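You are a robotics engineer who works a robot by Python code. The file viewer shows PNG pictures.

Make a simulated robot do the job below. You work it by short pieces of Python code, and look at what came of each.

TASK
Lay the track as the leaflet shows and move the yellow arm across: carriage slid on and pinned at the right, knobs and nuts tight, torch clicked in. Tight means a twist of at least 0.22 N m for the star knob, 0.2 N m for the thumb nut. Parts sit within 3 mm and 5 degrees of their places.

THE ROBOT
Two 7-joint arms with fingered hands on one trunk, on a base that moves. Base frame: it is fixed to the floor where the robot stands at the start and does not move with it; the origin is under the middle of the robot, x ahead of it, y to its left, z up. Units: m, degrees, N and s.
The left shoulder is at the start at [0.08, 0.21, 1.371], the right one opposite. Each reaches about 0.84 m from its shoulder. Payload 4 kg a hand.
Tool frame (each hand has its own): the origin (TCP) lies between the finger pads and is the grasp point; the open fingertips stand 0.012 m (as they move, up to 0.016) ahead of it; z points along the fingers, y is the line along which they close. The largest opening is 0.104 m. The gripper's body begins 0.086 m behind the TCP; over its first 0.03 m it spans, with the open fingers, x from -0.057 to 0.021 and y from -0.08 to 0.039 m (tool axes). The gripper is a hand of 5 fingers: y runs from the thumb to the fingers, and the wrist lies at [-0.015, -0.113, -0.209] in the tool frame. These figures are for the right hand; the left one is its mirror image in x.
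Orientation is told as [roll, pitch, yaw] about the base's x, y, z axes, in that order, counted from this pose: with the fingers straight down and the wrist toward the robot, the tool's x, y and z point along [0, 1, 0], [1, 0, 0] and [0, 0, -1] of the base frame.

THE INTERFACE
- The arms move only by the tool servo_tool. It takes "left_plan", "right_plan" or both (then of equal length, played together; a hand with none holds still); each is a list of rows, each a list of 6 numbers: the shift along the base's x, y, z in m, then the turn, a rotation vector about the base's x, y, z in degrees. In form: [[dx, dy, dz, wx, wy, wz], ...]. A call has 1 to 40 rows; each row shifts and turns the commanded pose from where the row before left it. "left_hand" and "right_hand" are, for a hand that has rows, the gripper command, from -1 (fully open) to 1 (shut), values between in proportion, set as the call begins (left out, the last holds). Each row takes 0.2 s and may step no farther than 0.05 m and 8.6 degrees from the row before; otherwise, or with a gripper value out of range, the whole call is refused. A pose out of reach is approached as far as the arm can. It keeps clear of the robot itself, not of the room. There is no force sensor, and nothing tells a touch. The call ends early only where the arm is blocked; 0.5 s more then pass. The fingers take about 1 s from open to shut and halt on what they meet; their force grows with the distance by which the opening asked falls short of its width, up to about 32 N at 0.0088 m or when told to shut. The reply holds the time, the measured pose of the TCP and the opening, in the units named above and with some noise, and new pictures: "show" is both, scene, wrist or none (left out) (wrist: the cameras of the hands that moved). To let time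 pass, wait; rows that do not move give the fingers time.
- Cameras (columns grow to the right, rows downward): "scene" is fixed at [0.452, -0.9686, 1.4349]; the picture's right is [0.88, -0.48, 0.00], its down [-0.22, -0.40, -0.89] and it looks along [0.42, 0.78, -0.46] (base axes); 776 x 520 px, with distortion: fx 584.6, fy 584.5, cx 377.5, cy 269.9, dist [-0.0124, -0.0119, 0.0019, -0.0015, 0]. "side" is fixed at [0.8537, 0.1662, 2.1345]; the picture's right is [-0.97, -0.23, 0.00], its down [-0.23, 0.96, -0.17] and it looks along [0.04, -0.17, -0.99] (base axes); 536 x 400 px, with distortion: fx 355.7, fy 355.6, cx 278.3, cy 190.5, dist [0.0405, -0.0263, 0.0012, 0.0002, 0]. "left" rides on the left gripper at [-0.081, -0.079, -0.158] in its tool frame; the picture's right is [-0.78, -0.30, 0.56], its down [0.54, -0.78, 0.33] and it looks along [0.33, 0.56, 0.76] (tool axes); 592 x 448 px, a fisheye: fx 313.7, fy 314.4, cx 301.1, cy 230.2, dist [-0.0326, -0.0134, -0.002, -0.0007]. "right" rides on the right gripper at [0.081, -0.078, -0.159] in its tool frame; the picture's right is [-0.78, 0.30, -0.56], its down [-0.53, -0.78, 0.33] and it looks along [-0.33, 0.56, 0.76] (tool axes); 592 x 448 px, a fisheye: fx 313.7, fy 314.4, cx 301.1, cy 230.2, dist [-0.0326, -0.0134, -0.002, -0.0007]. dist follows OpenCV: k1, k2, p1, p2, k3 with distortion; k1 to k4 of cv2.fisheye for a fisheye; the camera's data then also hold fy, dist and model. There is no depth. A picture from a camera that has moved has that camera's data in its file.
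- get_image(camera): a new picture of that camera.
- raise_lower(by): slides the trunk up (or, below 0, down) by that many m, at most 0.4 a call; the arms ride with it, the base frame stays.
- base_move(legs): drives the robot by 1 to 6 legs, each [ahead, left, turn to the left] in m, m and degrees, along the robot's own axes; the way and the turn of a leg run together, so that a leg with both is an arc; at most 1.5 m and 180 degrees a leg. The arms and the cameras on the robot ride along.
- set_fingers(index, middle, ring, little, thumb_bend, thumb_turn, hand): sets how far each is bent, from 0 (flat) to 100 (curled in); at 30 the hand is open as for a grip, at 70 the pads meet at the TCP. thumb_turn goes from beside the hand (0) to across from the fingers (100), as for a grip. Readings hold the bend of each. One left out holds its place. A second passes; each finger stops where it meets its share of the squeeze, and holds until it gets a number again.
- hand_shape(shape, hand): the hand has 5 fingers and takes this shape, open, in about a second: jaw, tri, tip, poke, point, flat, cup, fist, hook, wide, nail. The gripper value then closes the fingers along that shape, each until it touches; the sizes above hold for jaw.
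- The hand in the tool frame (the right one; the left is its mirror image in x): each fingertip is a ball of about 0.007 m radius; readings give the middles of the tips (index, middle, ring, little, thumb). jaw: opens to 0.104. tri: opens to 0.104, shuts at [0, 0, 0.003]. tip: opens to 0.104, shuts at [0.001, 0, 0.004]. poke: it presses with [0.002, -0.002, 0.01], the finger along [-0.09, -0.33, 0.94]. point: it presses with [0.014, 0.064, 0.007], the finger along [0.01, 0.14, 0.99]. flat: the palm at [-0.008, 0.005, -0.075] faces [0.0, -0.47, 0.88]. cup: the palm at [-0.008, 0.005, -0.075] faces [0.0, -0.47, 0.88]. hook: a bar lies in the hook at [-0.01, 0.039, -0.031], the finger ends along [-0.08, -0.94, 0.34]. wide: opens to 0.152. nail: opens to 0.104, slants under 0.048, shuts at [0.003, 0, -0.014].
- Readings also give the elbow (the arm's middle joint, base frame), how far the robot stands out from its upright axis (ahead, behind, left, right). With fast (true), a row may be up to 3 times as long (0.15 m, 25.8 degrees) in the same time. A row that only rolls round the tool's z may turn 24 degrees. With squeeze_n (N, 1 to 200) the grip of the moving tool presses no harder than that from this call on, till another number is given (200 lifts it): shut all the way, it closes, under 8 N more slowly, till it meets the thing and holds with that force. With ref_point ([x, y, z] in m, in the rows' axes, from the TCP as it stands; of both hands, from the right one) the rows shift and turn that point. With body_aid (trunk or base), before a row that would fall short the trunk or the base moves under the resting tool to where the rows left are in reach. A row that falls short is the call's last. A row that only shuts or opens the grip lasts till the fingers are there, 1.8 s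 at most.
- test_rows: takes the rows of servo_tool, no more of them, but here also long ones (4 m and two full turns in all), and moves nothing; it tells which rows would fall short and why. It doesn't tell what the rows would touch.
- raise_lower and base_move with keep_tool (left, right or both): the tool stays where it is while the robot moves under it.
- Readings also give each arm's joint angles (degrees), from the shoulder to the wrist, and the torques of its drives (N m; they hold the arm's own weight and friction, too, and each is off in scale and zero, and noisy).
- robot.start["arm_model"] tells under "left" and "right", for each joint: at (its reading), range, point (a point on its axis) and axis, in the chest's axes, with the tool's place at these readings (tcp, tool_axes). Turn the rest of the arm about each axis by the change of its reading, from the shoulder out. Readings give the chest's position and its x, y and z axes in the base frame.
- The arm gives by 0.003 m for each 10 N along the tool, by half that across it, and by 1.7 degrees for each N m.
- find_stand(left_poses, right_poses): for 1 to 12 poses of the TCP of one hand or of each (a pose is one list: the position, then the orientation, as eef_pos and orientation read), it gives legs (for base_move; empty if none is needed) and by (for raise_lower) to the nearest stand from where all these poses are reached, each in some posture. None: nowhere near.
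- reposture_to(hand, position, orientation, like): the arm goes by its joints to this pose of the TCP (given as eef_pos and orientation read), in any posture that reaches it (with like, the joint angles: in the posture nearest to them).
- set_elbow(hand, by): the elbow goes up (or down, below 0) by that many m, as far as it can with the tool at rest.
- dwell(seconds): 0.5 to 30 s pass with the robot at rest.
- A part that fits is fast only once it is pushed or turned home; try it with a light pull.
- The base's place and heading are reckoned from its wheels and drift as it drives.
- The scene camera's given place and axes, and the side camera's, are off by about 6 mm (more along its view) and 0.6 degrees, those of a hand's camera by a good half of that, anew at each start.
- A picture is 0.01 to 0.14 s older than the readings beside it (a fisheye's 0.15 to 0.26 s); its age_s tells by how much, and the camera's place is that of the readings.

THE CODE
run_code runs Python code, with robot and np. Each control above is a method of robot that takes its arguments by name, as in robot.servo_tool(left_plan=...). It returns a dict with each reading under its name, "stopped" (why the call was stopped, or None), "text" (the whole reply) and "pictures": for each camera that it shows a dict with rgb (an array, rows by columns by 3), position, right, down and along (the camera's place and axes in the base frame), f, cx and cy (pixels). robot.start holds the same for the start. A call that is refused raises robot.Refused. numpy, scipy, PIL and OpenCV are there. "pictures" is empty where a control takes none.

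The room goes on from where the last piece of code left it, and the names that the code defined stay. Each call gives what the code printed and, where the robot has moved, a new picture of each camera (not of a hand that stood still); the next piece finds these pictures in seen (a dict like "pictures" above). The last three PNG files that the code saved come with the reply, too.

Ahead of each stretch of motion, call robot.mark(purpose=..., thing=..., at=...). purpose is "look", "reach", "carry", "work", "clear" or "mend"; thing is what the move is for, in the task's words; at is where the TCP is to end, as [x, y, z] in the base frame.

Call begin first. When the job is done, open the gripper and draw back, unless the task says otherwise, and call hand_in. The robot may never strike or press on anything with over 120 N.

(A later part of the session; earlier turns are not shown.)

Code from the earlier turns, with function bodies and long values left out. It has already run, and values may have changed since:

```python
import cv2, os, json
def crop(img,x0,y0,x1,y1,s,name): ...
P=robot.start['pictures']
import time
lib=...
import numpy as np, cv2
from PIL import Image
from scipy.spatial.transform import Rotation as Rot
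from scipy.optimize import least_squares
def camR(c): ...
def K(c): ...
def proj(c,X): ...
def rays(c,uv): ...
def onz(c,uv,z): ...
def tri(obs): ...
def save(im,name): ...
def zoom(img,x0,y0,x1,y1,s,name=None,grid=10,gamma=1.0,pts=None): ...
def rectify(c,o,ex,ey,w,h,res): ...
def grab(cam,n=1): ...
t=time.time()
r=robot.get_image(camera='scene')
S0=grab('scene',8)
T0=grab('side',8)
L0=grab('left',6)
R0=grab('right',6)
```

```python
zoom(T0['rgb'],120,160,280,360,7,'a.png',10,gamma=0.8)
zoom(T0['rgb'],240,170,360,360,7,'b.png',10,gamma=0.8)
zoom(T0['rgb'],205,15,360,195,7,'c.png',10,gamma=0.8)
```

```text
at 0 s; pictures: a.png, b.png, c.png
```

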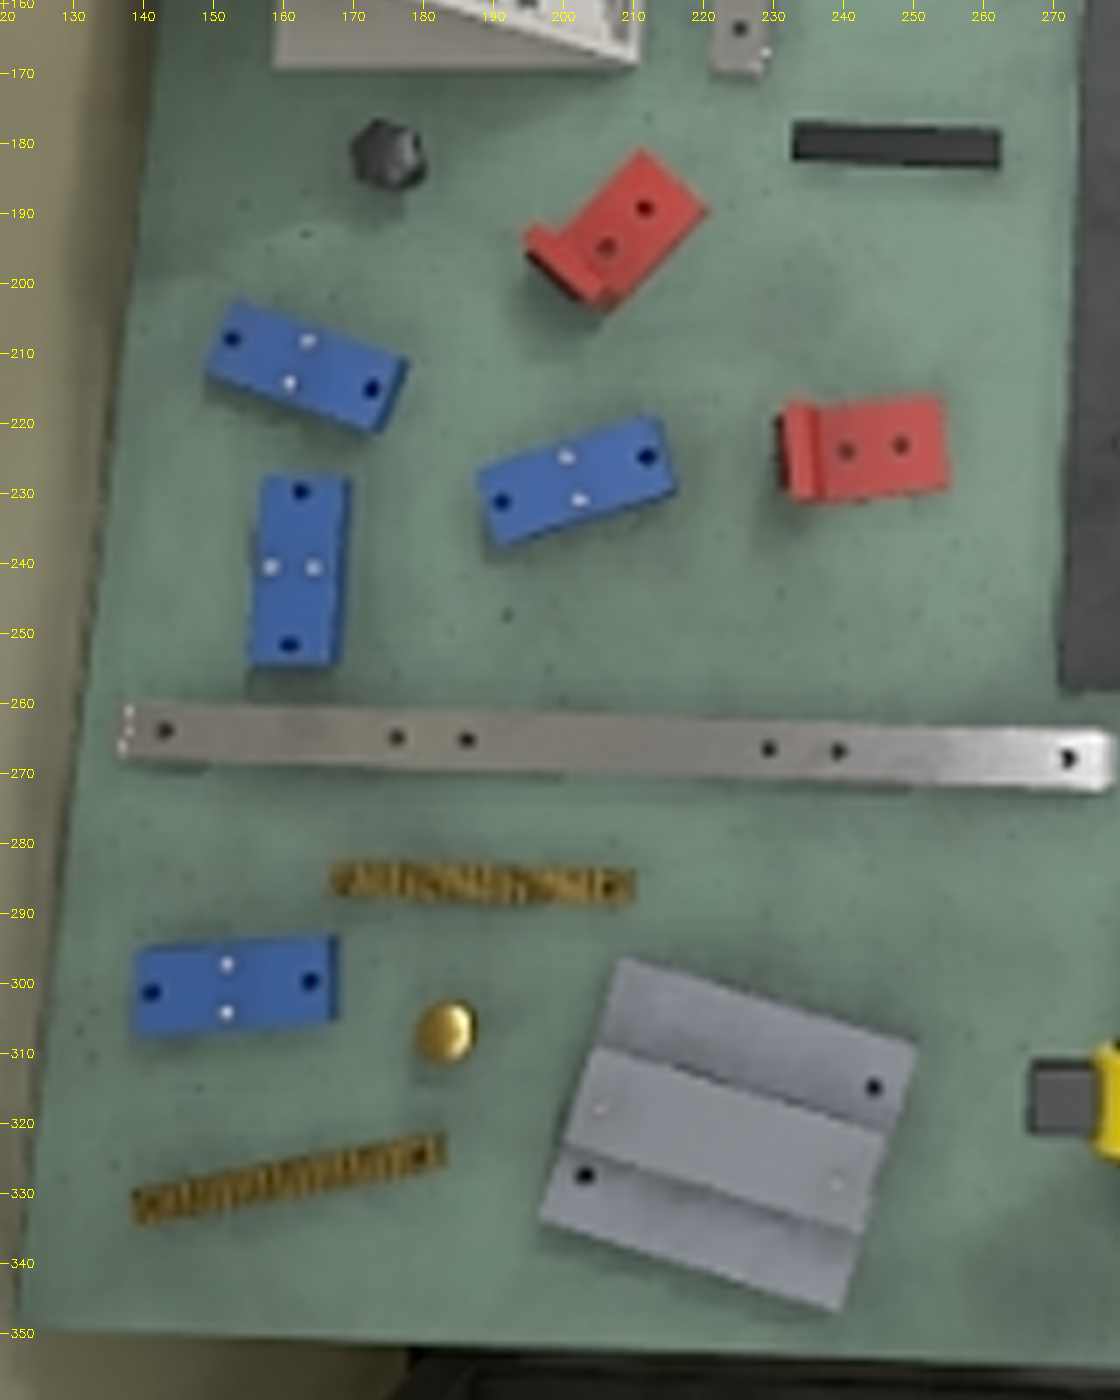

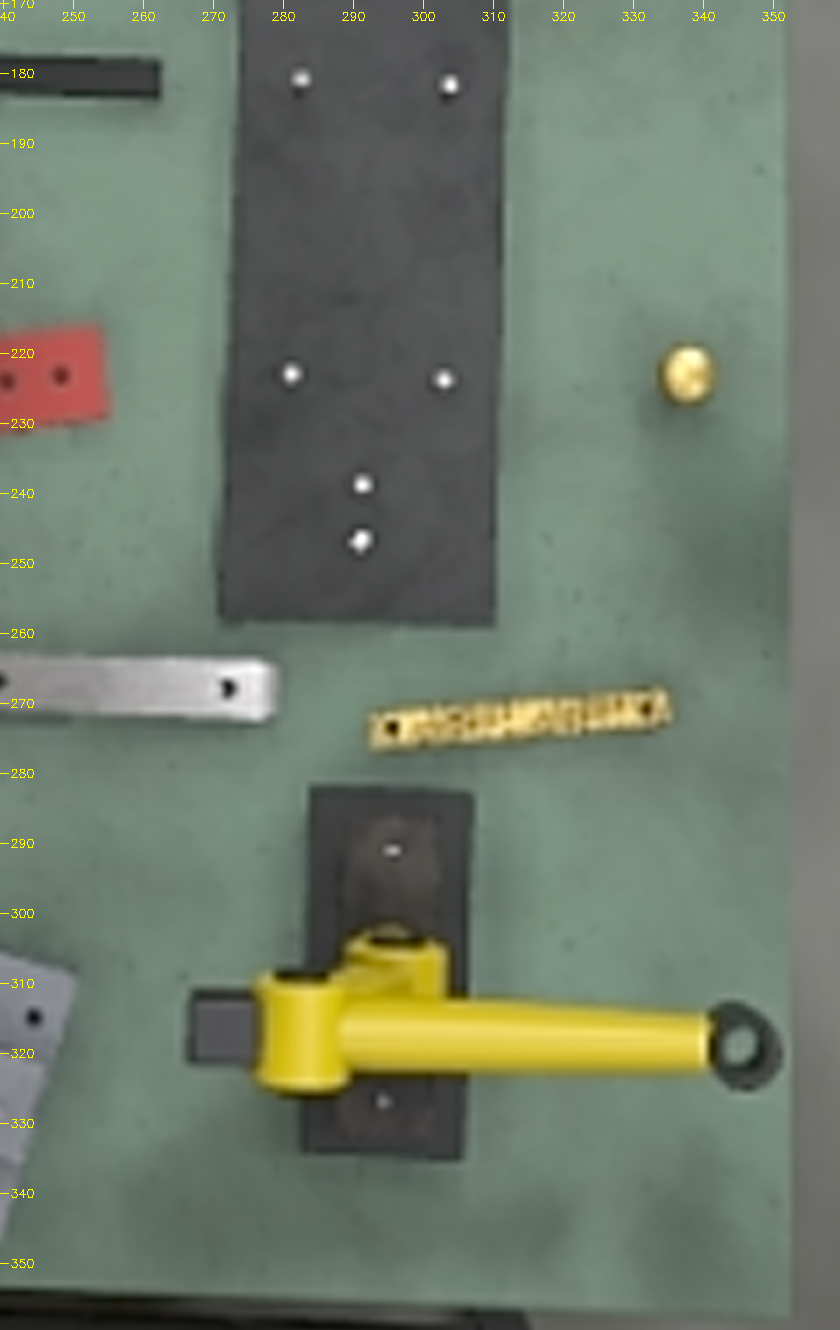

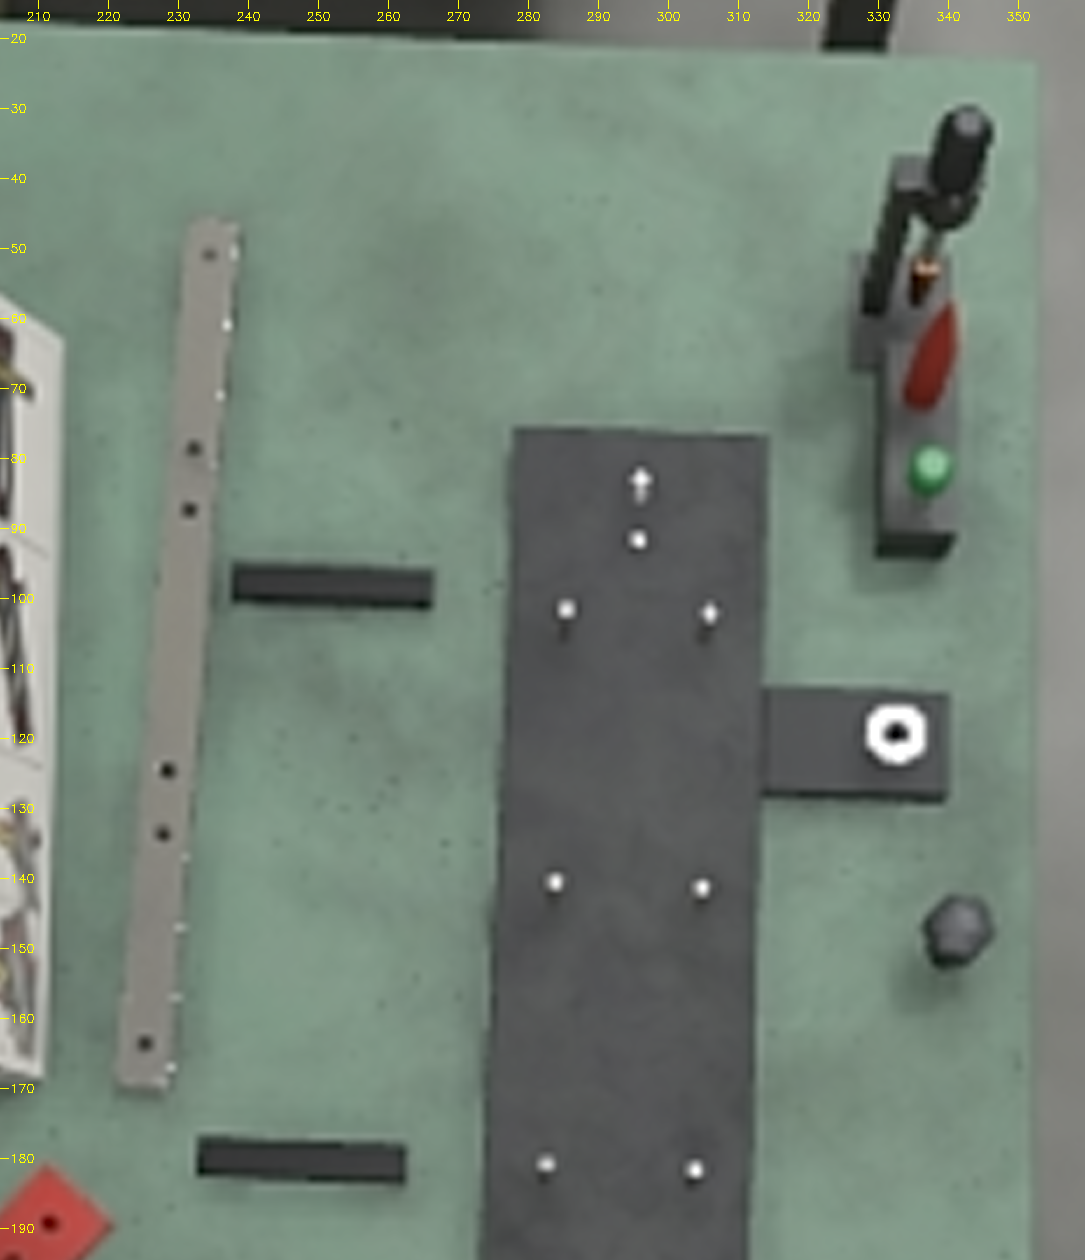

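```python
F={
'P1n':((281,267),(303,223.7)),'P1f':((312,257),(281.2,222.8)),
'P2n':((322.8,295.2),(303.8,181.5)),'P2f':((355,283.2),(282.6,180.6)),
'P3n':((373.5,329),(304.8,141.3)),'P3f':((406.5,314.5),(283.8,140.5)),
'P4n':((435.6,370.8),(305.9,102)),'P4f':((469.3,352.3),(285.4,101.5)),
'sL':((284.6,264.2),(291.3,238.7)),'sR':((476.6,390.8),(295.7,91.6)),
'stL':((277.3,253.5),(291,246.5)),'stR':((491.5,391.5),(296,83)),
'bush':((360.5,388.8),(332.6,119.2)),
'plLn':((241.7,265.5),(310.3,258.8)),'plLf':((295,248.3),(270.7,258)),'plRf':((540.3,398),(277.8,75.6)),
'blA1':((394.2,235),(212,224.7)),'blA2':((409.2,224.5),(191.2,231.1)),
'blB1':((445,224.1),(172.6,215)),'blB2':((471.2,219.9),(152.7,208)),
'blC1':((438.2,215),(162.5,229.7)),'blC2':((417.8,207),(160.9,251.6)),
'blD1':((373,193),(163.8,299.7)),'blD2':((391.2,187.1),(141.2,301.3)),
'rA1':((355.4,256.4),(248.2,223.2)),'rA2':((363.6,252.5),(240.5,224)),
'rB1':((436,257),(211.6,189.3)),'rB2':((435,251.8),(206.2,194.8)),
'railA1':((284.8,243.6),(272.2,267.9)),'railA2':((324.8,231.2),(239.3,266.9)),'railA3':((336.4,227.7),(229.3,266.6)),'railA4':((382,213.7),(186.3,265.3)),'railA5':((392.3,210.5),(176.1,265)),'railA6':((423,200.9),(143,264)),
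'railB1':((454,276.5),(225.2,163.6)),'railB2':((495.3,298.2),(227.8,133.5)),'railB3':((509.2,305.3),(228.4,124.6)),'railB4':((575.6,339.6),(231.6,87.3)),'railB5':((593,348.8),(232.2,78.6)),
'carh':((281,209.8),(244.3,314.9)),'cars1':((277,191.8),(239.2,328.6)),'cars2':((318.7,185.7),(205.3,317.9)),
'spike':((451,405),(340.5,58)),'green':((415,416),(337.6,80.8)),'torch':((500.5,406),(342.8,31.8)),
'knob1':((302,353.5),(341.5,147)),'nut1':((228.7,293),(337.7,223)),'nut2':((349.5,194),(183.3,307)),
'armpin':((237.6,236.5),(295.6,291)),
}
X0={}
for k,(a,b) in F.items():
    X,e=tri([(S0,a),(T0,b)]); X0[k]=X; print(k,X.round(4),e)
zoom(R0['rgb'],0,0,200,200,6,'a.png',10,0.8,pts=proj(R0,list(X0.values())))
zoom(R0['rgb'],170,0,400,280,5,'b.png',10,0.8,pts=proj(R0,list(X0.values())))
zoom(L0['rgb'],190,0,580,230,4,'c.png',10,0.8,pts=proj(L0,list(X0.values())))
```

```text
P1n [0.7885 0.053  0.8968] [array([ 2.2, -0.1]), array([1.1, 0.6])]
P1f [0.8627 0.0676 0.8961] [array([ 2.2, -0.2]), array([1.1, 0.7])]
P2n [ 0.8175 -0.093   0.8966] [array([ 2.8, -0.3]), array([1.2, 0.8])]
P2f [ 0.8914 -0.0788  0.8961] [array([ 2.7, -0.4]), array([1.2, 0.9])]
P3n [ 0.8465 -0.2382  0.8964] [array([ 3.1, -0.4]), array([1.1, 0.9])]
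P3f [ 0.9207 -0.2236  0.8955] [array([ 3.2, -0.6]), array([1.2, 1. ])]
P4n [ 0.8749 -0.3849  0.8969] [array([ 3.8, -0.7]), array([1.2, 1.1])]
P4f [ 0.949  -0.3695  0.8963] [array([ 3.6, -0.8]), array([1.1, 1.1])]
sL [0.8159 0.1115 0.8708] [array([ 2. , -0.1]), array([1. , 0.6])]
sR [ 0.922  -0.4277  0.8713] [array([ 3.9, -0.8]), array([1.1, 1.1])]
stL [0.8109 0.1386 0.886 ] [array([ 2.2, -0.1]), array([1.2, 0.7])]
stR [ 0.9277 -0.454   0.8865] [array([ 4. , -0.8]), array([1.1, 1.1])]
bush [ 0.7648 -0.3501  0.88  ] [array([ 3.5, -0.5]), array([1.1, 0.8])]
plLn [0.7359 0.1634 0.8637] [array([ 1.8, -0. ]), array([0.9, 0.5])]
plLf [0.871  0.1931 0.8626] [array([ 1.9, -0.1]), array([1. , 0.7])]
plRf [ 1.0037 -0.4789  0.8626] [array([ 4.1, -0.9]), array([1.1, 1.3])]
blA1 [1.0987 0.1289 0.8737] [array([ 2.3, -0.4]), array([1.2, 0.9])]
blA2 [1.1637 0.1673 0.8737] [array([ 2.2, -0.4]), array([1.2, 1. ])]
blB1 [1.2433 0.1276 0.8737] [array([ 2.1, -0.5]), array([1.1, 1. ])]
blB2 [1.3183 0.1199 0.8734] [array([ 2.2, -0.6]), array([1.2, 1.1])]
blC1 [1.2624 0.1856 0.8739] [array([ 2.2, -0.5]), array([1.3, 1.1])]
blC2 [1.2464 0.2592 0.8736] [array([ 2.1, -0.4]), array([1.3, 1. ])]
blD1 [1.191  0.41   0.8743] [array([ 1.7, -0.3]), array([1.1, 0.8])]
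blD2 [1.2634 0.4324 0.8732] [array([ 1.8, -0.3]), array([1.2, 0.9])]
rA1 [0.9773 0.0935 0.8601] [array([ 2.2, -0.3]), array([1.1, 0.8])]
rA2 [1.0031 0.1027 0.8602] [array([ 2.3, -0.3]), array([1.2, 0.9])]
rB1 [1.1363 0.0052 0.8601] [array([ 2.4, -0.5]), array([1.1, 1. ])]
rB2 [1.1498 0.0293 0.8599] [array([ 2.5, -0.5]), array([1.2, 1. ])]
railA1 [0.858  0.2246 0.8645] [array([ 1.9, -0.1]), array([1. , 0.6])]
railA2 [0.9703 0.2478 0.8642] [array([ 1.9, -0.2]), array([1.1, 0.7])]
railA3 [1.0046 0.2547 0.864 ] [array([ 1.8, -0.2]), array([1. , 0.7])]
railA4 [1.151  0.2847 0.8633] [array([ 1.9, -0.3]), array([1.1, 0.8])]
railA5 [1.186  0.2916 0.8634] [array([ 1.8, -0.3]), array([1.1, 0.8])]
railA6 [1.2979 0.3143 0.8635] [array([ 1.9, -0.4]), array([1.2, 0.9])]
railB1 [ 1.1121 -0.0981  0.8646] [array([ 2.5, -0.6]), array([1., 1.])]
railB2 [ 1.1315 -0.2111  0.8647] [array([ 2.9, -0.7]), array([1.1, 1.1])]
railB3 [ 1.138  -0.2451  0.8645] [array([ 3. , -0.8]), array([1.1, 1.2])]
railB4 [ 1.1638 -0.3913  0.8644] [array([ 3.3, -0.9]), array([1. , 1.2])]
railB5 [ 1.1702 -0.4257  0.8643] [array([ 3.6, -1. ]), array([1. , 1.3])]
carh [0.9129 0.3948 0.8802] [array([ 1.9, -0.1]), array([1.2, 0.8])]
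cars1 [0.9175 0.4323 0.9168] [array([ 1.5, -0. ]), array([1. , 0.7])]
cars2 [1.033  0.4256 0.9167] [array([ 1.5, -0.1]), array([1. , 0.7])]
spike [ 0.7914 -0.5361  0.9771] [array([ 4.2, -0.8]), array([1., 1.])]
green [ 0.7795 -0.4796  0.9218] [array([ 4.7, -0.8]), array([1.3, 1.1])]
torch [ 0.8054 -0.6045  1.0213] [array([ 5.2, -1.1]), array([1.1, 1.3])]
knob1 [ 0.7134 -0.248   0.8971] [array([ 3.1, -0.3]), array([1.1, 0.7])]
nut1 [0.6702 0.0211 0.8839] [array([ 2.2, -0. ]), array([1.1, 0.5])]
nut2 [1.1196 0.4162 0.8813] [array([ 1.4, -0.2]), array([0.9, 0.7])]
armpin [0.7632 0.2796 0.8812] [array([1.7, 0. ]), array([1. , 0.5])]
at 0 s; pictures: a.png, b.png, c.png
```

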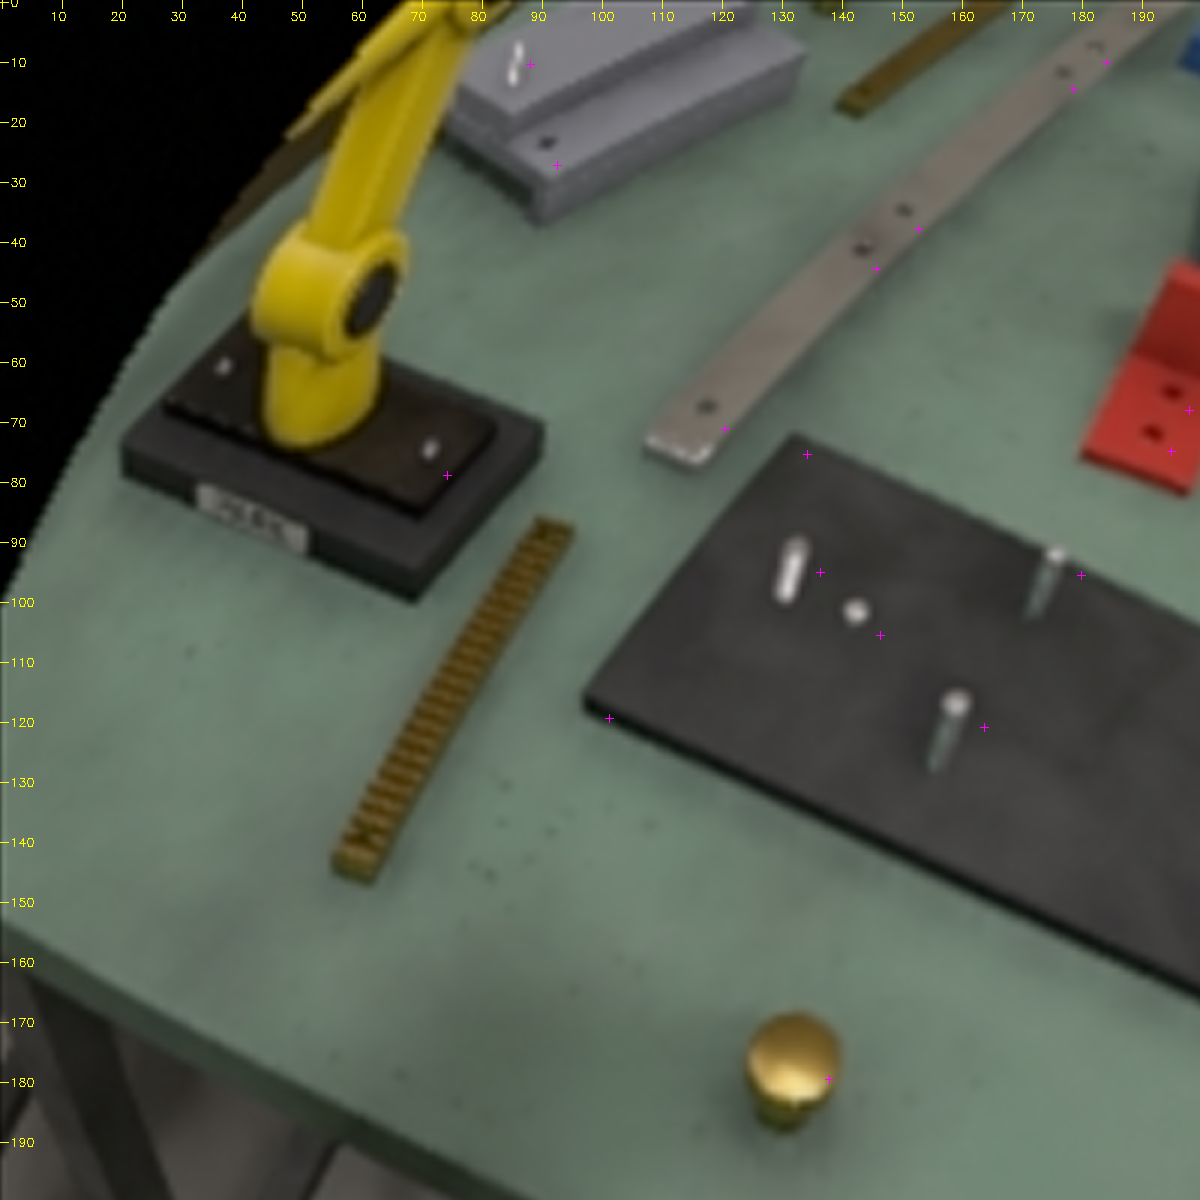

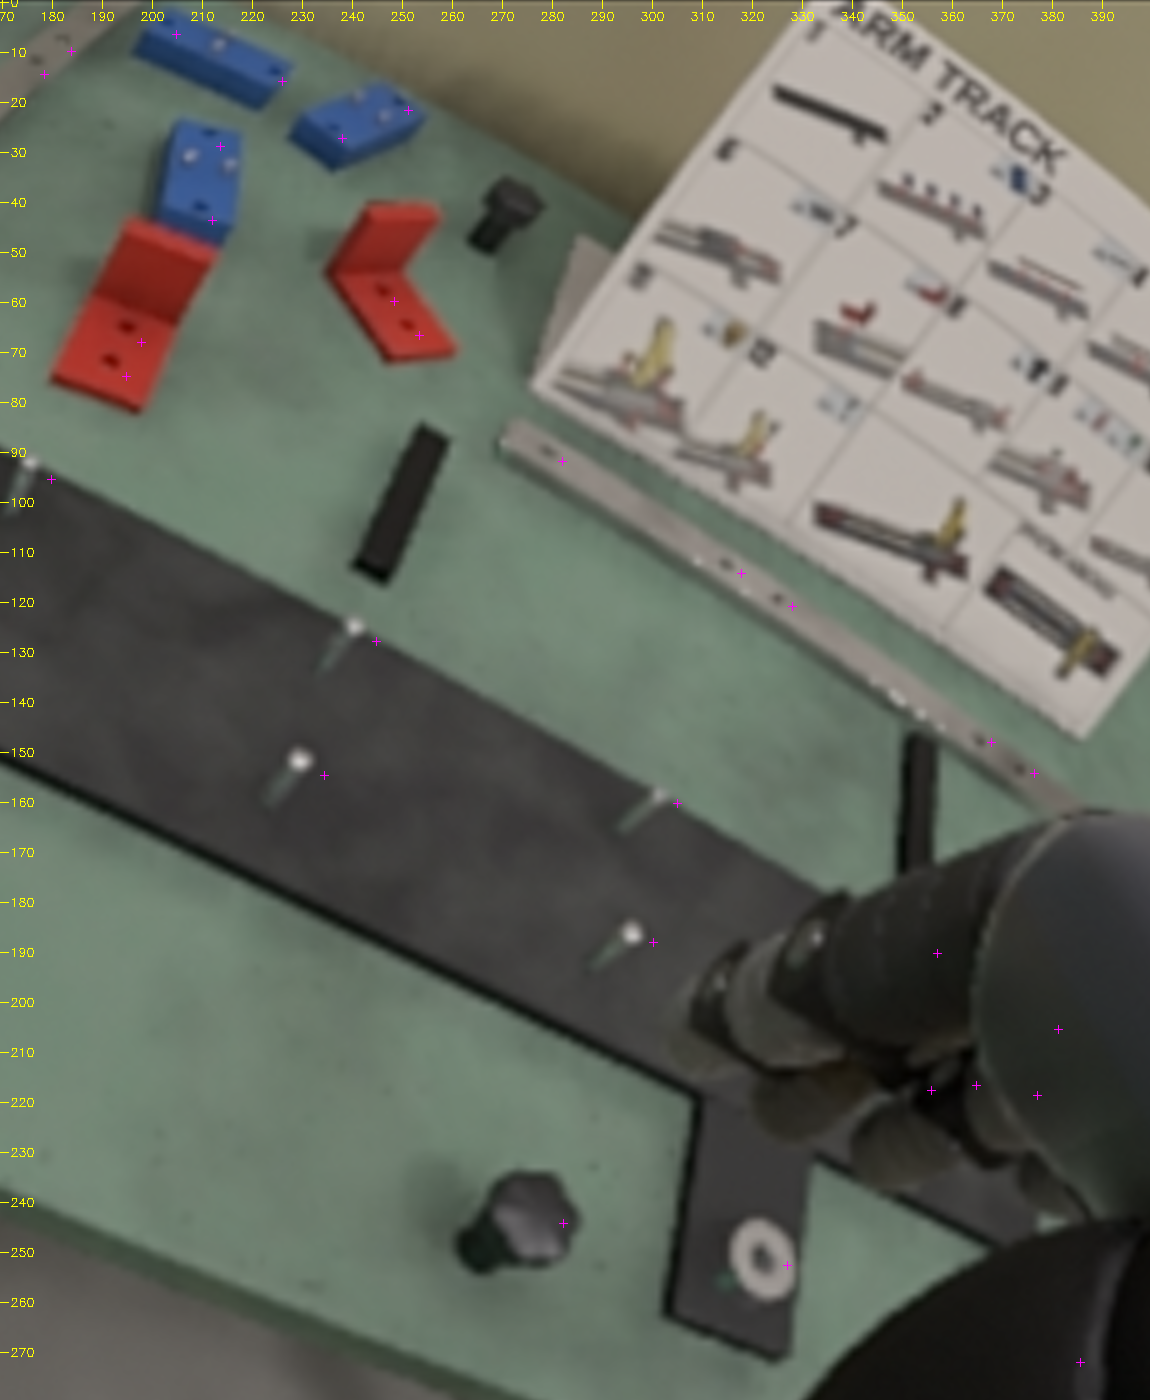

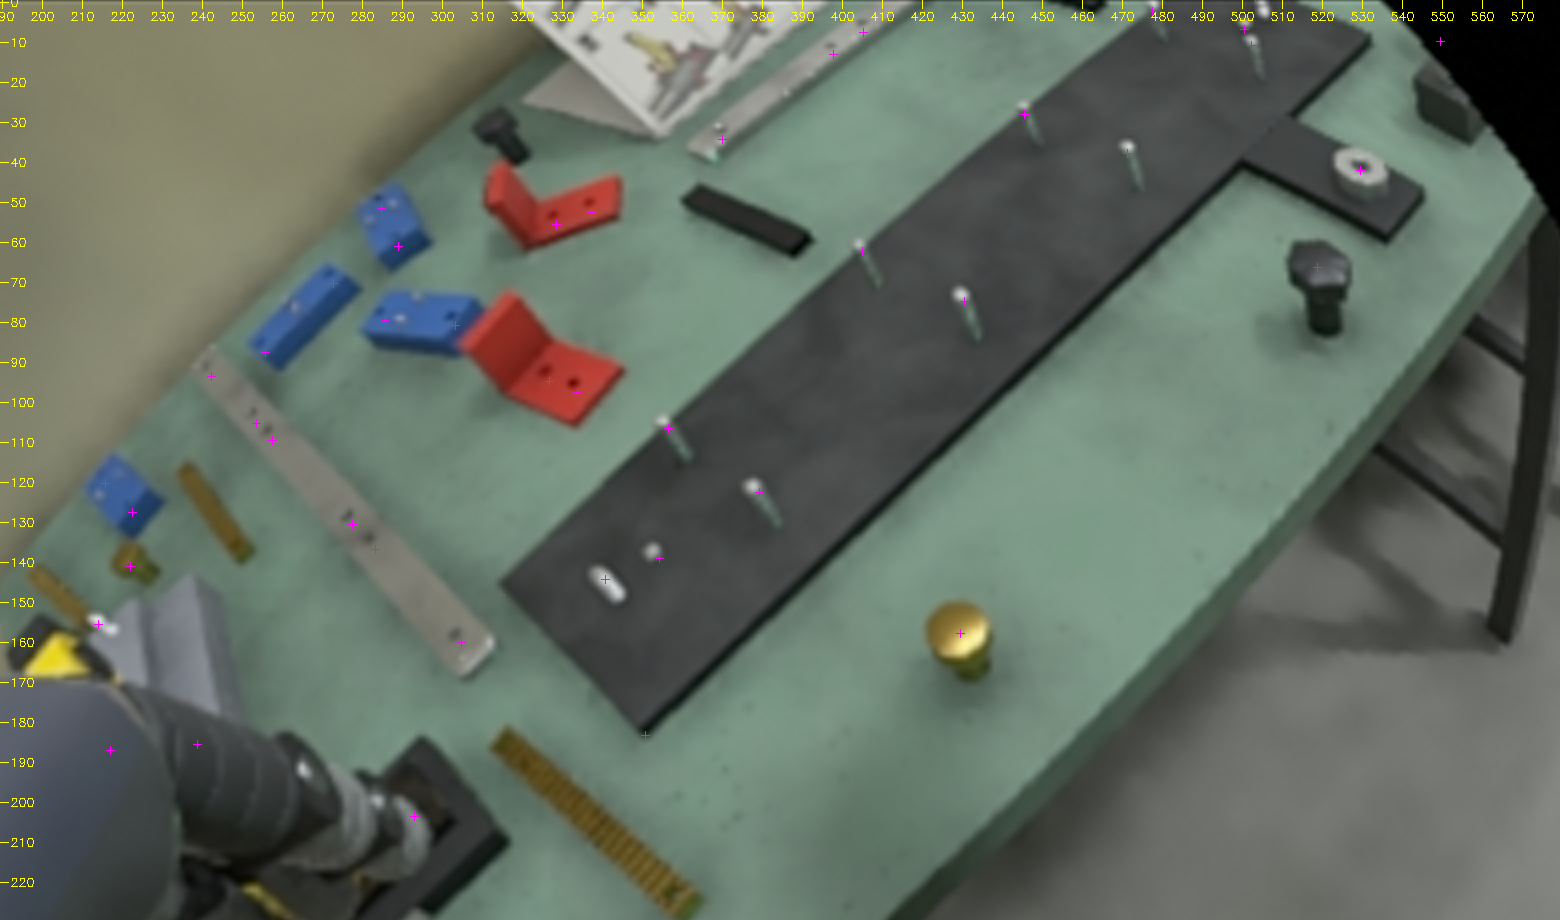

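```python
zoom(T0['rgb'],340,90,536,350,5,'a.png',20,0.6)
zoom(S0['rgb'],0,0,260,520,2.5,'b.png',20,0.6)
zoom(L0['rgb'],280,150,592,448,4,'c.png',20,0.6)
print(robot.start['text'])
print([m for m in dir(robot) if not m.startswith('_')])
```

```text
t: 0.0
left_eef_pos: [0.4555, 0.1715, 1.162]
left_orientation: [0.0, 0.0, 0.0]
left_width: 0.1038
left_shape: jaw
left_bend: [30.0, 30.0, 30.0, 30.0, 30.0, 97.0]
left_fingertips: [[-0.0066, 0.0584, 0.0026], [0.011, 0.0583, 0.0039], [0.0274, 0.0599, 0.0003], [0.0427, 0.057, -0.0186], [0.0003, -0.0583, 0.0023]]
left_joint angles: [-4.1, 29.9, -1.1, 121.1, -2.9, -114.0, 3.2]
left_joint torques: [0.2, 8.77, -0.19, 2.26, -0.09, 0.9, -0.07]
left_elbow: [0.2117, 0.2007, 1.1011]
right_eef_pos: [0.5163, -0.1588, 1.1845]
right_orientation: [0.1, 0.0, 0.0]
right_width: 0.1033
right_shape: jaw
right_bend: [30.0, 30.0, 30.0, 30.0, 30.0, 97.0]
right_fingertips: [[0.0061, 0.0579, 0.0031], [-0.011, 0.0591, 0.0039], [-0.0278, 0.0594, 0.0001], [-0.043, 0.0576, -0.019], [-0.0003, -0.0591, 0.0018]]
right_joint angles: [26.3, 49.5, -41.8, 107.7, 22.7, -107.2, 29.4]
right_joint torques: [-0.78, 12.1, 2.48, 2.42, -0.49, 0.8, 0.02]
right_elbow: [0.2682, -0.3192, 1.1636]
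trunk travel left (down, up): [-0.746, 0.094]
robot x, y, heading: [0.0005, -0.0018, -0.3]
stands out: [0.591, 0.27, 0.279, 0.387]
chest position: [0.0028, 0.0003, 1.3705]
chest axes: [[1.0, 0.0, -0.0026], [0.0, 1.0, 0.0002], [0.0026, -0.0002, 1.0]]
['Refused', 'start']
at 0 s; pictures: a.png, b.png, c.png
```

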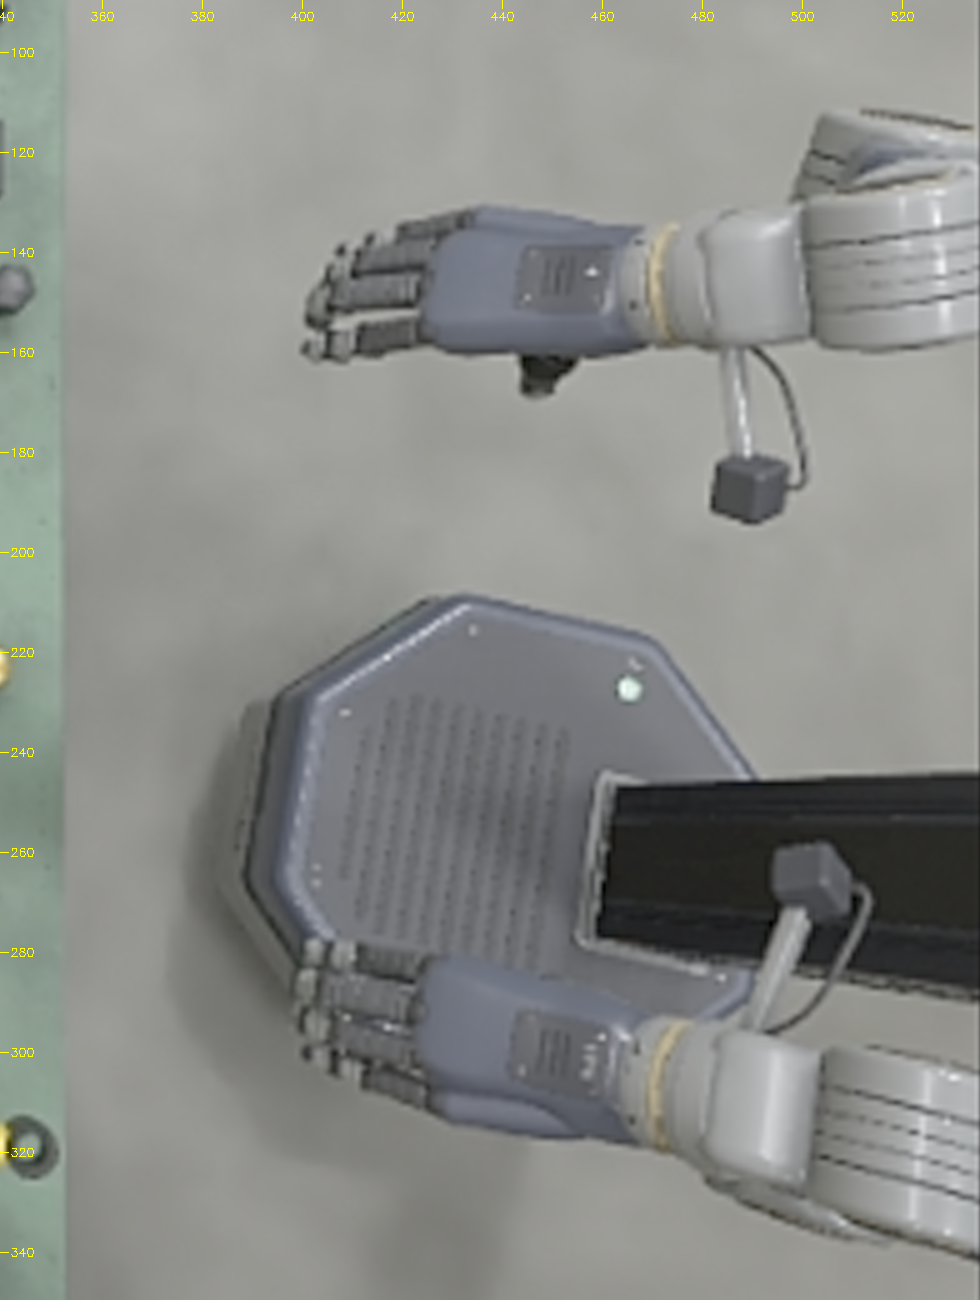

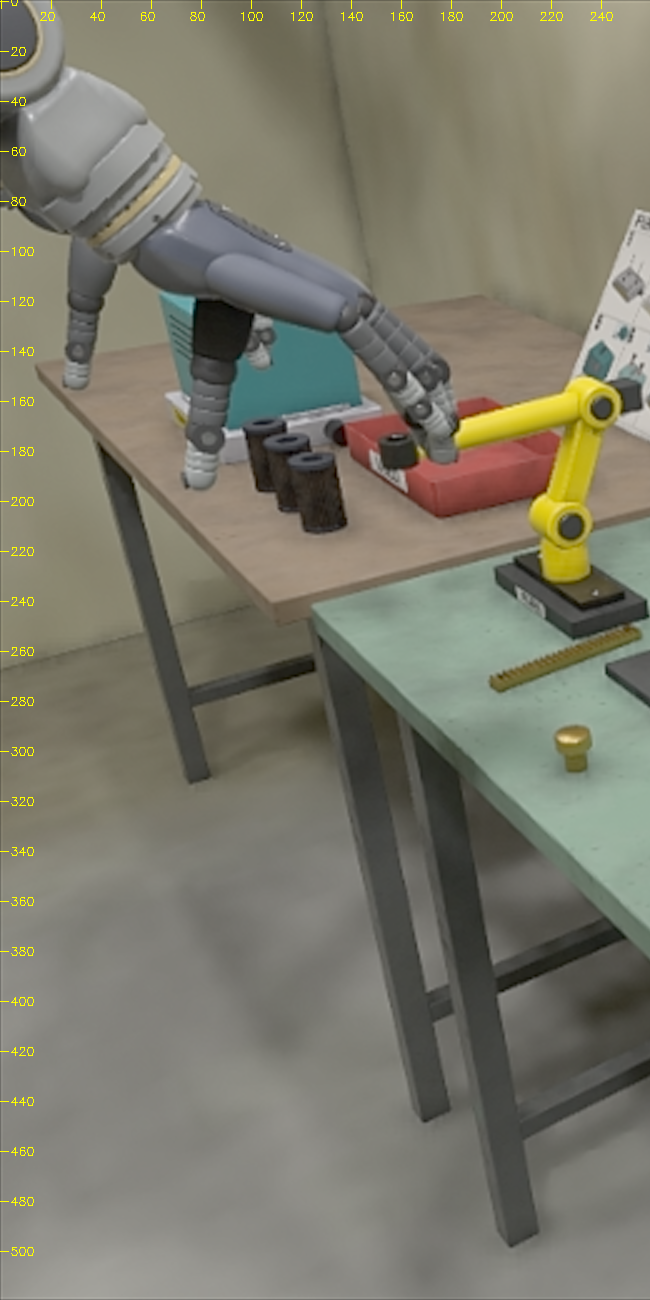

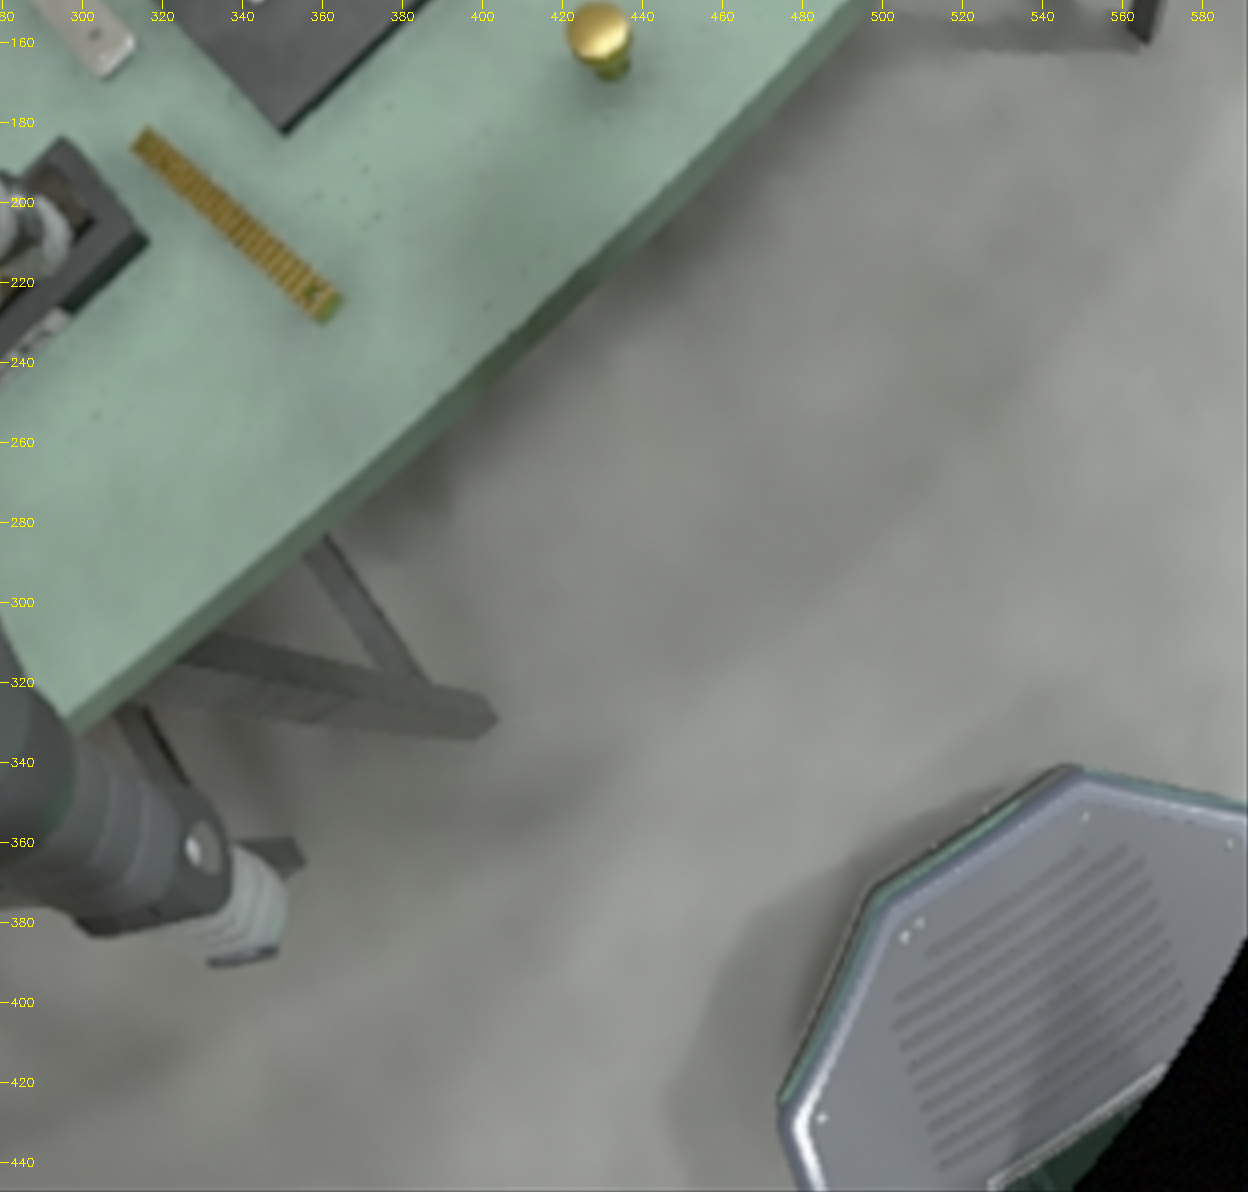

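```python
OR={'P1n':(158.9,116.6),'P1f':(175.6,92.1),'sL':(142.3,101.4),'stL':(132.4,90.4),'plLn':(97.1,115.8),'plLf':(132.3,71.8),'railA1':(117.4,67.3),'railA2':(143.3,41.1),'railA3':(150.4,34.6),'railA4':(176.9,11.6),'carh':(90.8,23.3),'armpin':(71.4,74.4),'rA1':(191.8,71.6),'rA2':(194.9,64.6),'P2f':(240.6,124.8),'P2n':(229.6,151.6),'P3f':(301.4,158.6),'P3n':(296,186.2),'bush':(322,251.4),'rB1':(251,64.6),'rB2':(246.2,57.6),'blA1':(209.6,40.8),'blA2':(211.6,26.2),'railB1':(279,89.8),'railB2':(314.8,112.4),'railB3':(325,119.2)}
OL={'P1n':(377.6,121.1),'P1f':(355.1,104.9),'P2n':(429.9,73.1),'P2f':(404.4,60.6),'P3n':(471.4,36.1),'P3f':(445.4,26.1),'P4n':(502.4,9.9),'sL':(352.6,137.4),'plLn':(350.4,182.1),'plLf':(314.1,145.1),'bush':(529.6,41.1),'rA1':(332.9,95.4),'rA2':(325.9,92.4),'rB1':(336.9,50.1),'rB2':(327.6,53.4),'railA1':(303.6,158.1),'railA2':(281.6,133.9),'railA3':(276.9,128.6),'blA1':(302.4,78.6)}
OS={k:v[0] for k,v in F.items()}; OT={k:v[1] for k,v in F.items()}
def adj(c,p):
    c=dict(c); Rm=Rot.from_rotvec(p[3:6]).as_matrix()
    c['position']=c['position']+p[:3]
    for k in('right','down','along'): c[k]=Rm@c[k]
    return c
names=list(F); cams=[S0,T0,R0,L0]; obs=[OS,OT,OR,OL]
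sig=[(0.006,0.6),(0.006,0.6),(0.0035,0.35),(0.0035,0.35)]
groups=[[k for k in names if k[0]=='P'],[k for k in names if k.startswith('rail')],[k for k in names if k.startswith('bl')],['rA1','rA2','rB1','rB2'],['plLn','plLf','plRf']]
def res(x):
    r=[];X=dict(zip(names,x[24:].reshape(-1,3)))
    for i in range(4):
        p=x[6*i:6*i+6]; c=adj(cams[i],p); ks=list(obs[i])
        r+=list(((proj(c,[X[k] for k in ks])-np.array([obs[i][k] for k in ks]))/0.3).ravel())
        r+=list(p[:3]/sig[i][0])+list(p[3:]/np.radians(sig[i][1]))
    for g in groups:
        z=np.array([X[k][2] for k in g]); r+=list((z-z.mean())/0.0003)
    return np.array(r)
x0=np.r_[np.zeros(24),np.array([X0[k] for k in names]).ravel()]
s=least_squares(res,x0,loss='soft_l1',x_scale=0.001)
print(s.cost,len(s.fun)); 
for i in range(4): print(s.x[6*i:6*i+3].round(4),np.degrees(s.x[6*i+3:6*i+6]).round(2))
X1=dict(zip(names,s.x[24:].reshape(-1,3)))
Sc,Tc,Rc,Lc=[adj(cams[i],s.x[6*i:6*i+6]) for i in range(4)]
O=np.mean([X1[k] for k in groups[0]],0); d=X1['P1n']+X1['P1f']-X1['P4n']-X1['P4f']; psi=np.arctan2(-d[0],d[1]); print(O,np.degrees(psi))
def Rz(a): return np.array([[np.cos(a),-np.sin(a),0],[np.sin(a),np.cos(a),0],[0,0,1]])
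O[2]=0
def toT(X): return (np.array(X)-O)@Rz(psi)
def frT(X): return np.array(X)@Rz(psi).T+O
for k in names: print(k,(toT(X1[k])*1000).round(1))
print('table corners',[toT(onz(Tc,p,0.856)).round(3) for p in [(352.6,23.2),(352.5,357.3),(122.5,349),(158,17)]])
print('legs',toT(onz(Sc,(206,496),0)),toT(onz(Lc,(399,330),0)),toT(onz(Lc,(565,159),0)))
print('col',onz(Tc,(462,247),0.25),onz(Tc,(459,276),0.25),onz(Tc,(394,245),0.25))
```

```text
25.300610099016005 344
[-0.0007 -0.0006  0.0037] [-0.04 -0.16 -0.1 ]
[-0.0008  0.0049 -0.003 ] [-0.12  0.2  -0.23]
[-0.0004 -0.0036 -0.0002] [-0.71 -0.14  0.02]
[0.0009 0.0016 0.    ] [-0.06  0.32  0.06]
[ 0.86694918 -0.15694287  0.89929657] 10.931989642408263
P1n [-37.3 223.7 899.4]
P1f [ 37.4 223.2 899.2]
P2n [-37.6  74.3 899.4]
P2f [ 37.4  73.9 899.3]
P3n [-37.4 -74.5 899.4]
P3f [ 37.5 -74.4 899.2]
P4n [ -37.6 -223.3  899.3]
P4f [  37.7 -222.8  899.3]
sL [5.000e-01 2.751e+02 8.740e+02]
sR [  -0.  -274.8  874.3]
stL [7.000e-01 3.026e+02 8.897e+02]
stR [ 5.000e-01 -3.017e+02  8.895e+02]
bush [-138.8 -168.1  882.4]
plLn [-69.2 340.3 866.5]
plLf [ 69.7 341.5 866.7]
plRf [  69.4 -341.   866.5]
blA1 [279.4 236.7 878.3]
blA2 [350.  261.3 878.3]
blB1 [420.2 207.  878.4]
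blB2 [491.7 184.9 878.4]
blC1 [450.  260.2 878.4]
blC2 [448.3 335.1 878.4]
blD1 [423.3 493.3 878.4]
blD2 [497.7 500.8 878.4]
rA1 [154.3 225.5 864.2]
rA2 [181.4 229.5 864.2]
rB1 [292.3 107.8 864.2]
rB2 [310.4 129.2 864.2]
railA1 [ 62.8 376.9 868.3]
railA2 [177.2 377.7 868.4]
railA3 [211.3 377.4 868.3]
railA4 [360.  378.3 868.3]
railA5 [395.6 378.3 868.3]
railA6 [509.  378.9 868.4]
railB1 [249.6  11.9 868.3]
railB2 [ 246.7 -102.6  868.4]
railB3 [ 246.4 -137.3  868.4]
railB4 [ 243.5 -286.   868.4]
railB5 [ 242.6 -320.8  868.4]
carh [148.8 532.3 884.7]
cars1 [160.6 568.2 921. ]
cars2 [272.  539.1 921.3]
spike [-148.2 -355.9  979.4]
green [-149.7 -297.7  924. ]
torch [-148.1 -425.7 1023.6]
knob1 [-169.1  -57.5  899.3]
nut1 [-159.7  214.7  886.4]
nut2 [354.7 512.9 886.3]
armpin [-19.1 449.  884.8]
table corners [array([-0.216, -0.578,  0.856]), array([-0.216,  0.657,  0.856]), array([0.551, 0.657, 0.856]), array([ 0.55 , -0.573,  0.856])]
legs [-0.15170119  0.59924339  0.        ] [-0.14954284  0.60417212  0.        ] [-0.15178821 -0.51994802  0.        ]
col [-0.07458712 -0.07687711  0.25      ] [-0.07935464  0.0721011   0.25      ] [ 0.26794303 -0.00635408  0.25      ]
at 0 s; pictures: none, as the robot has not moved
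```

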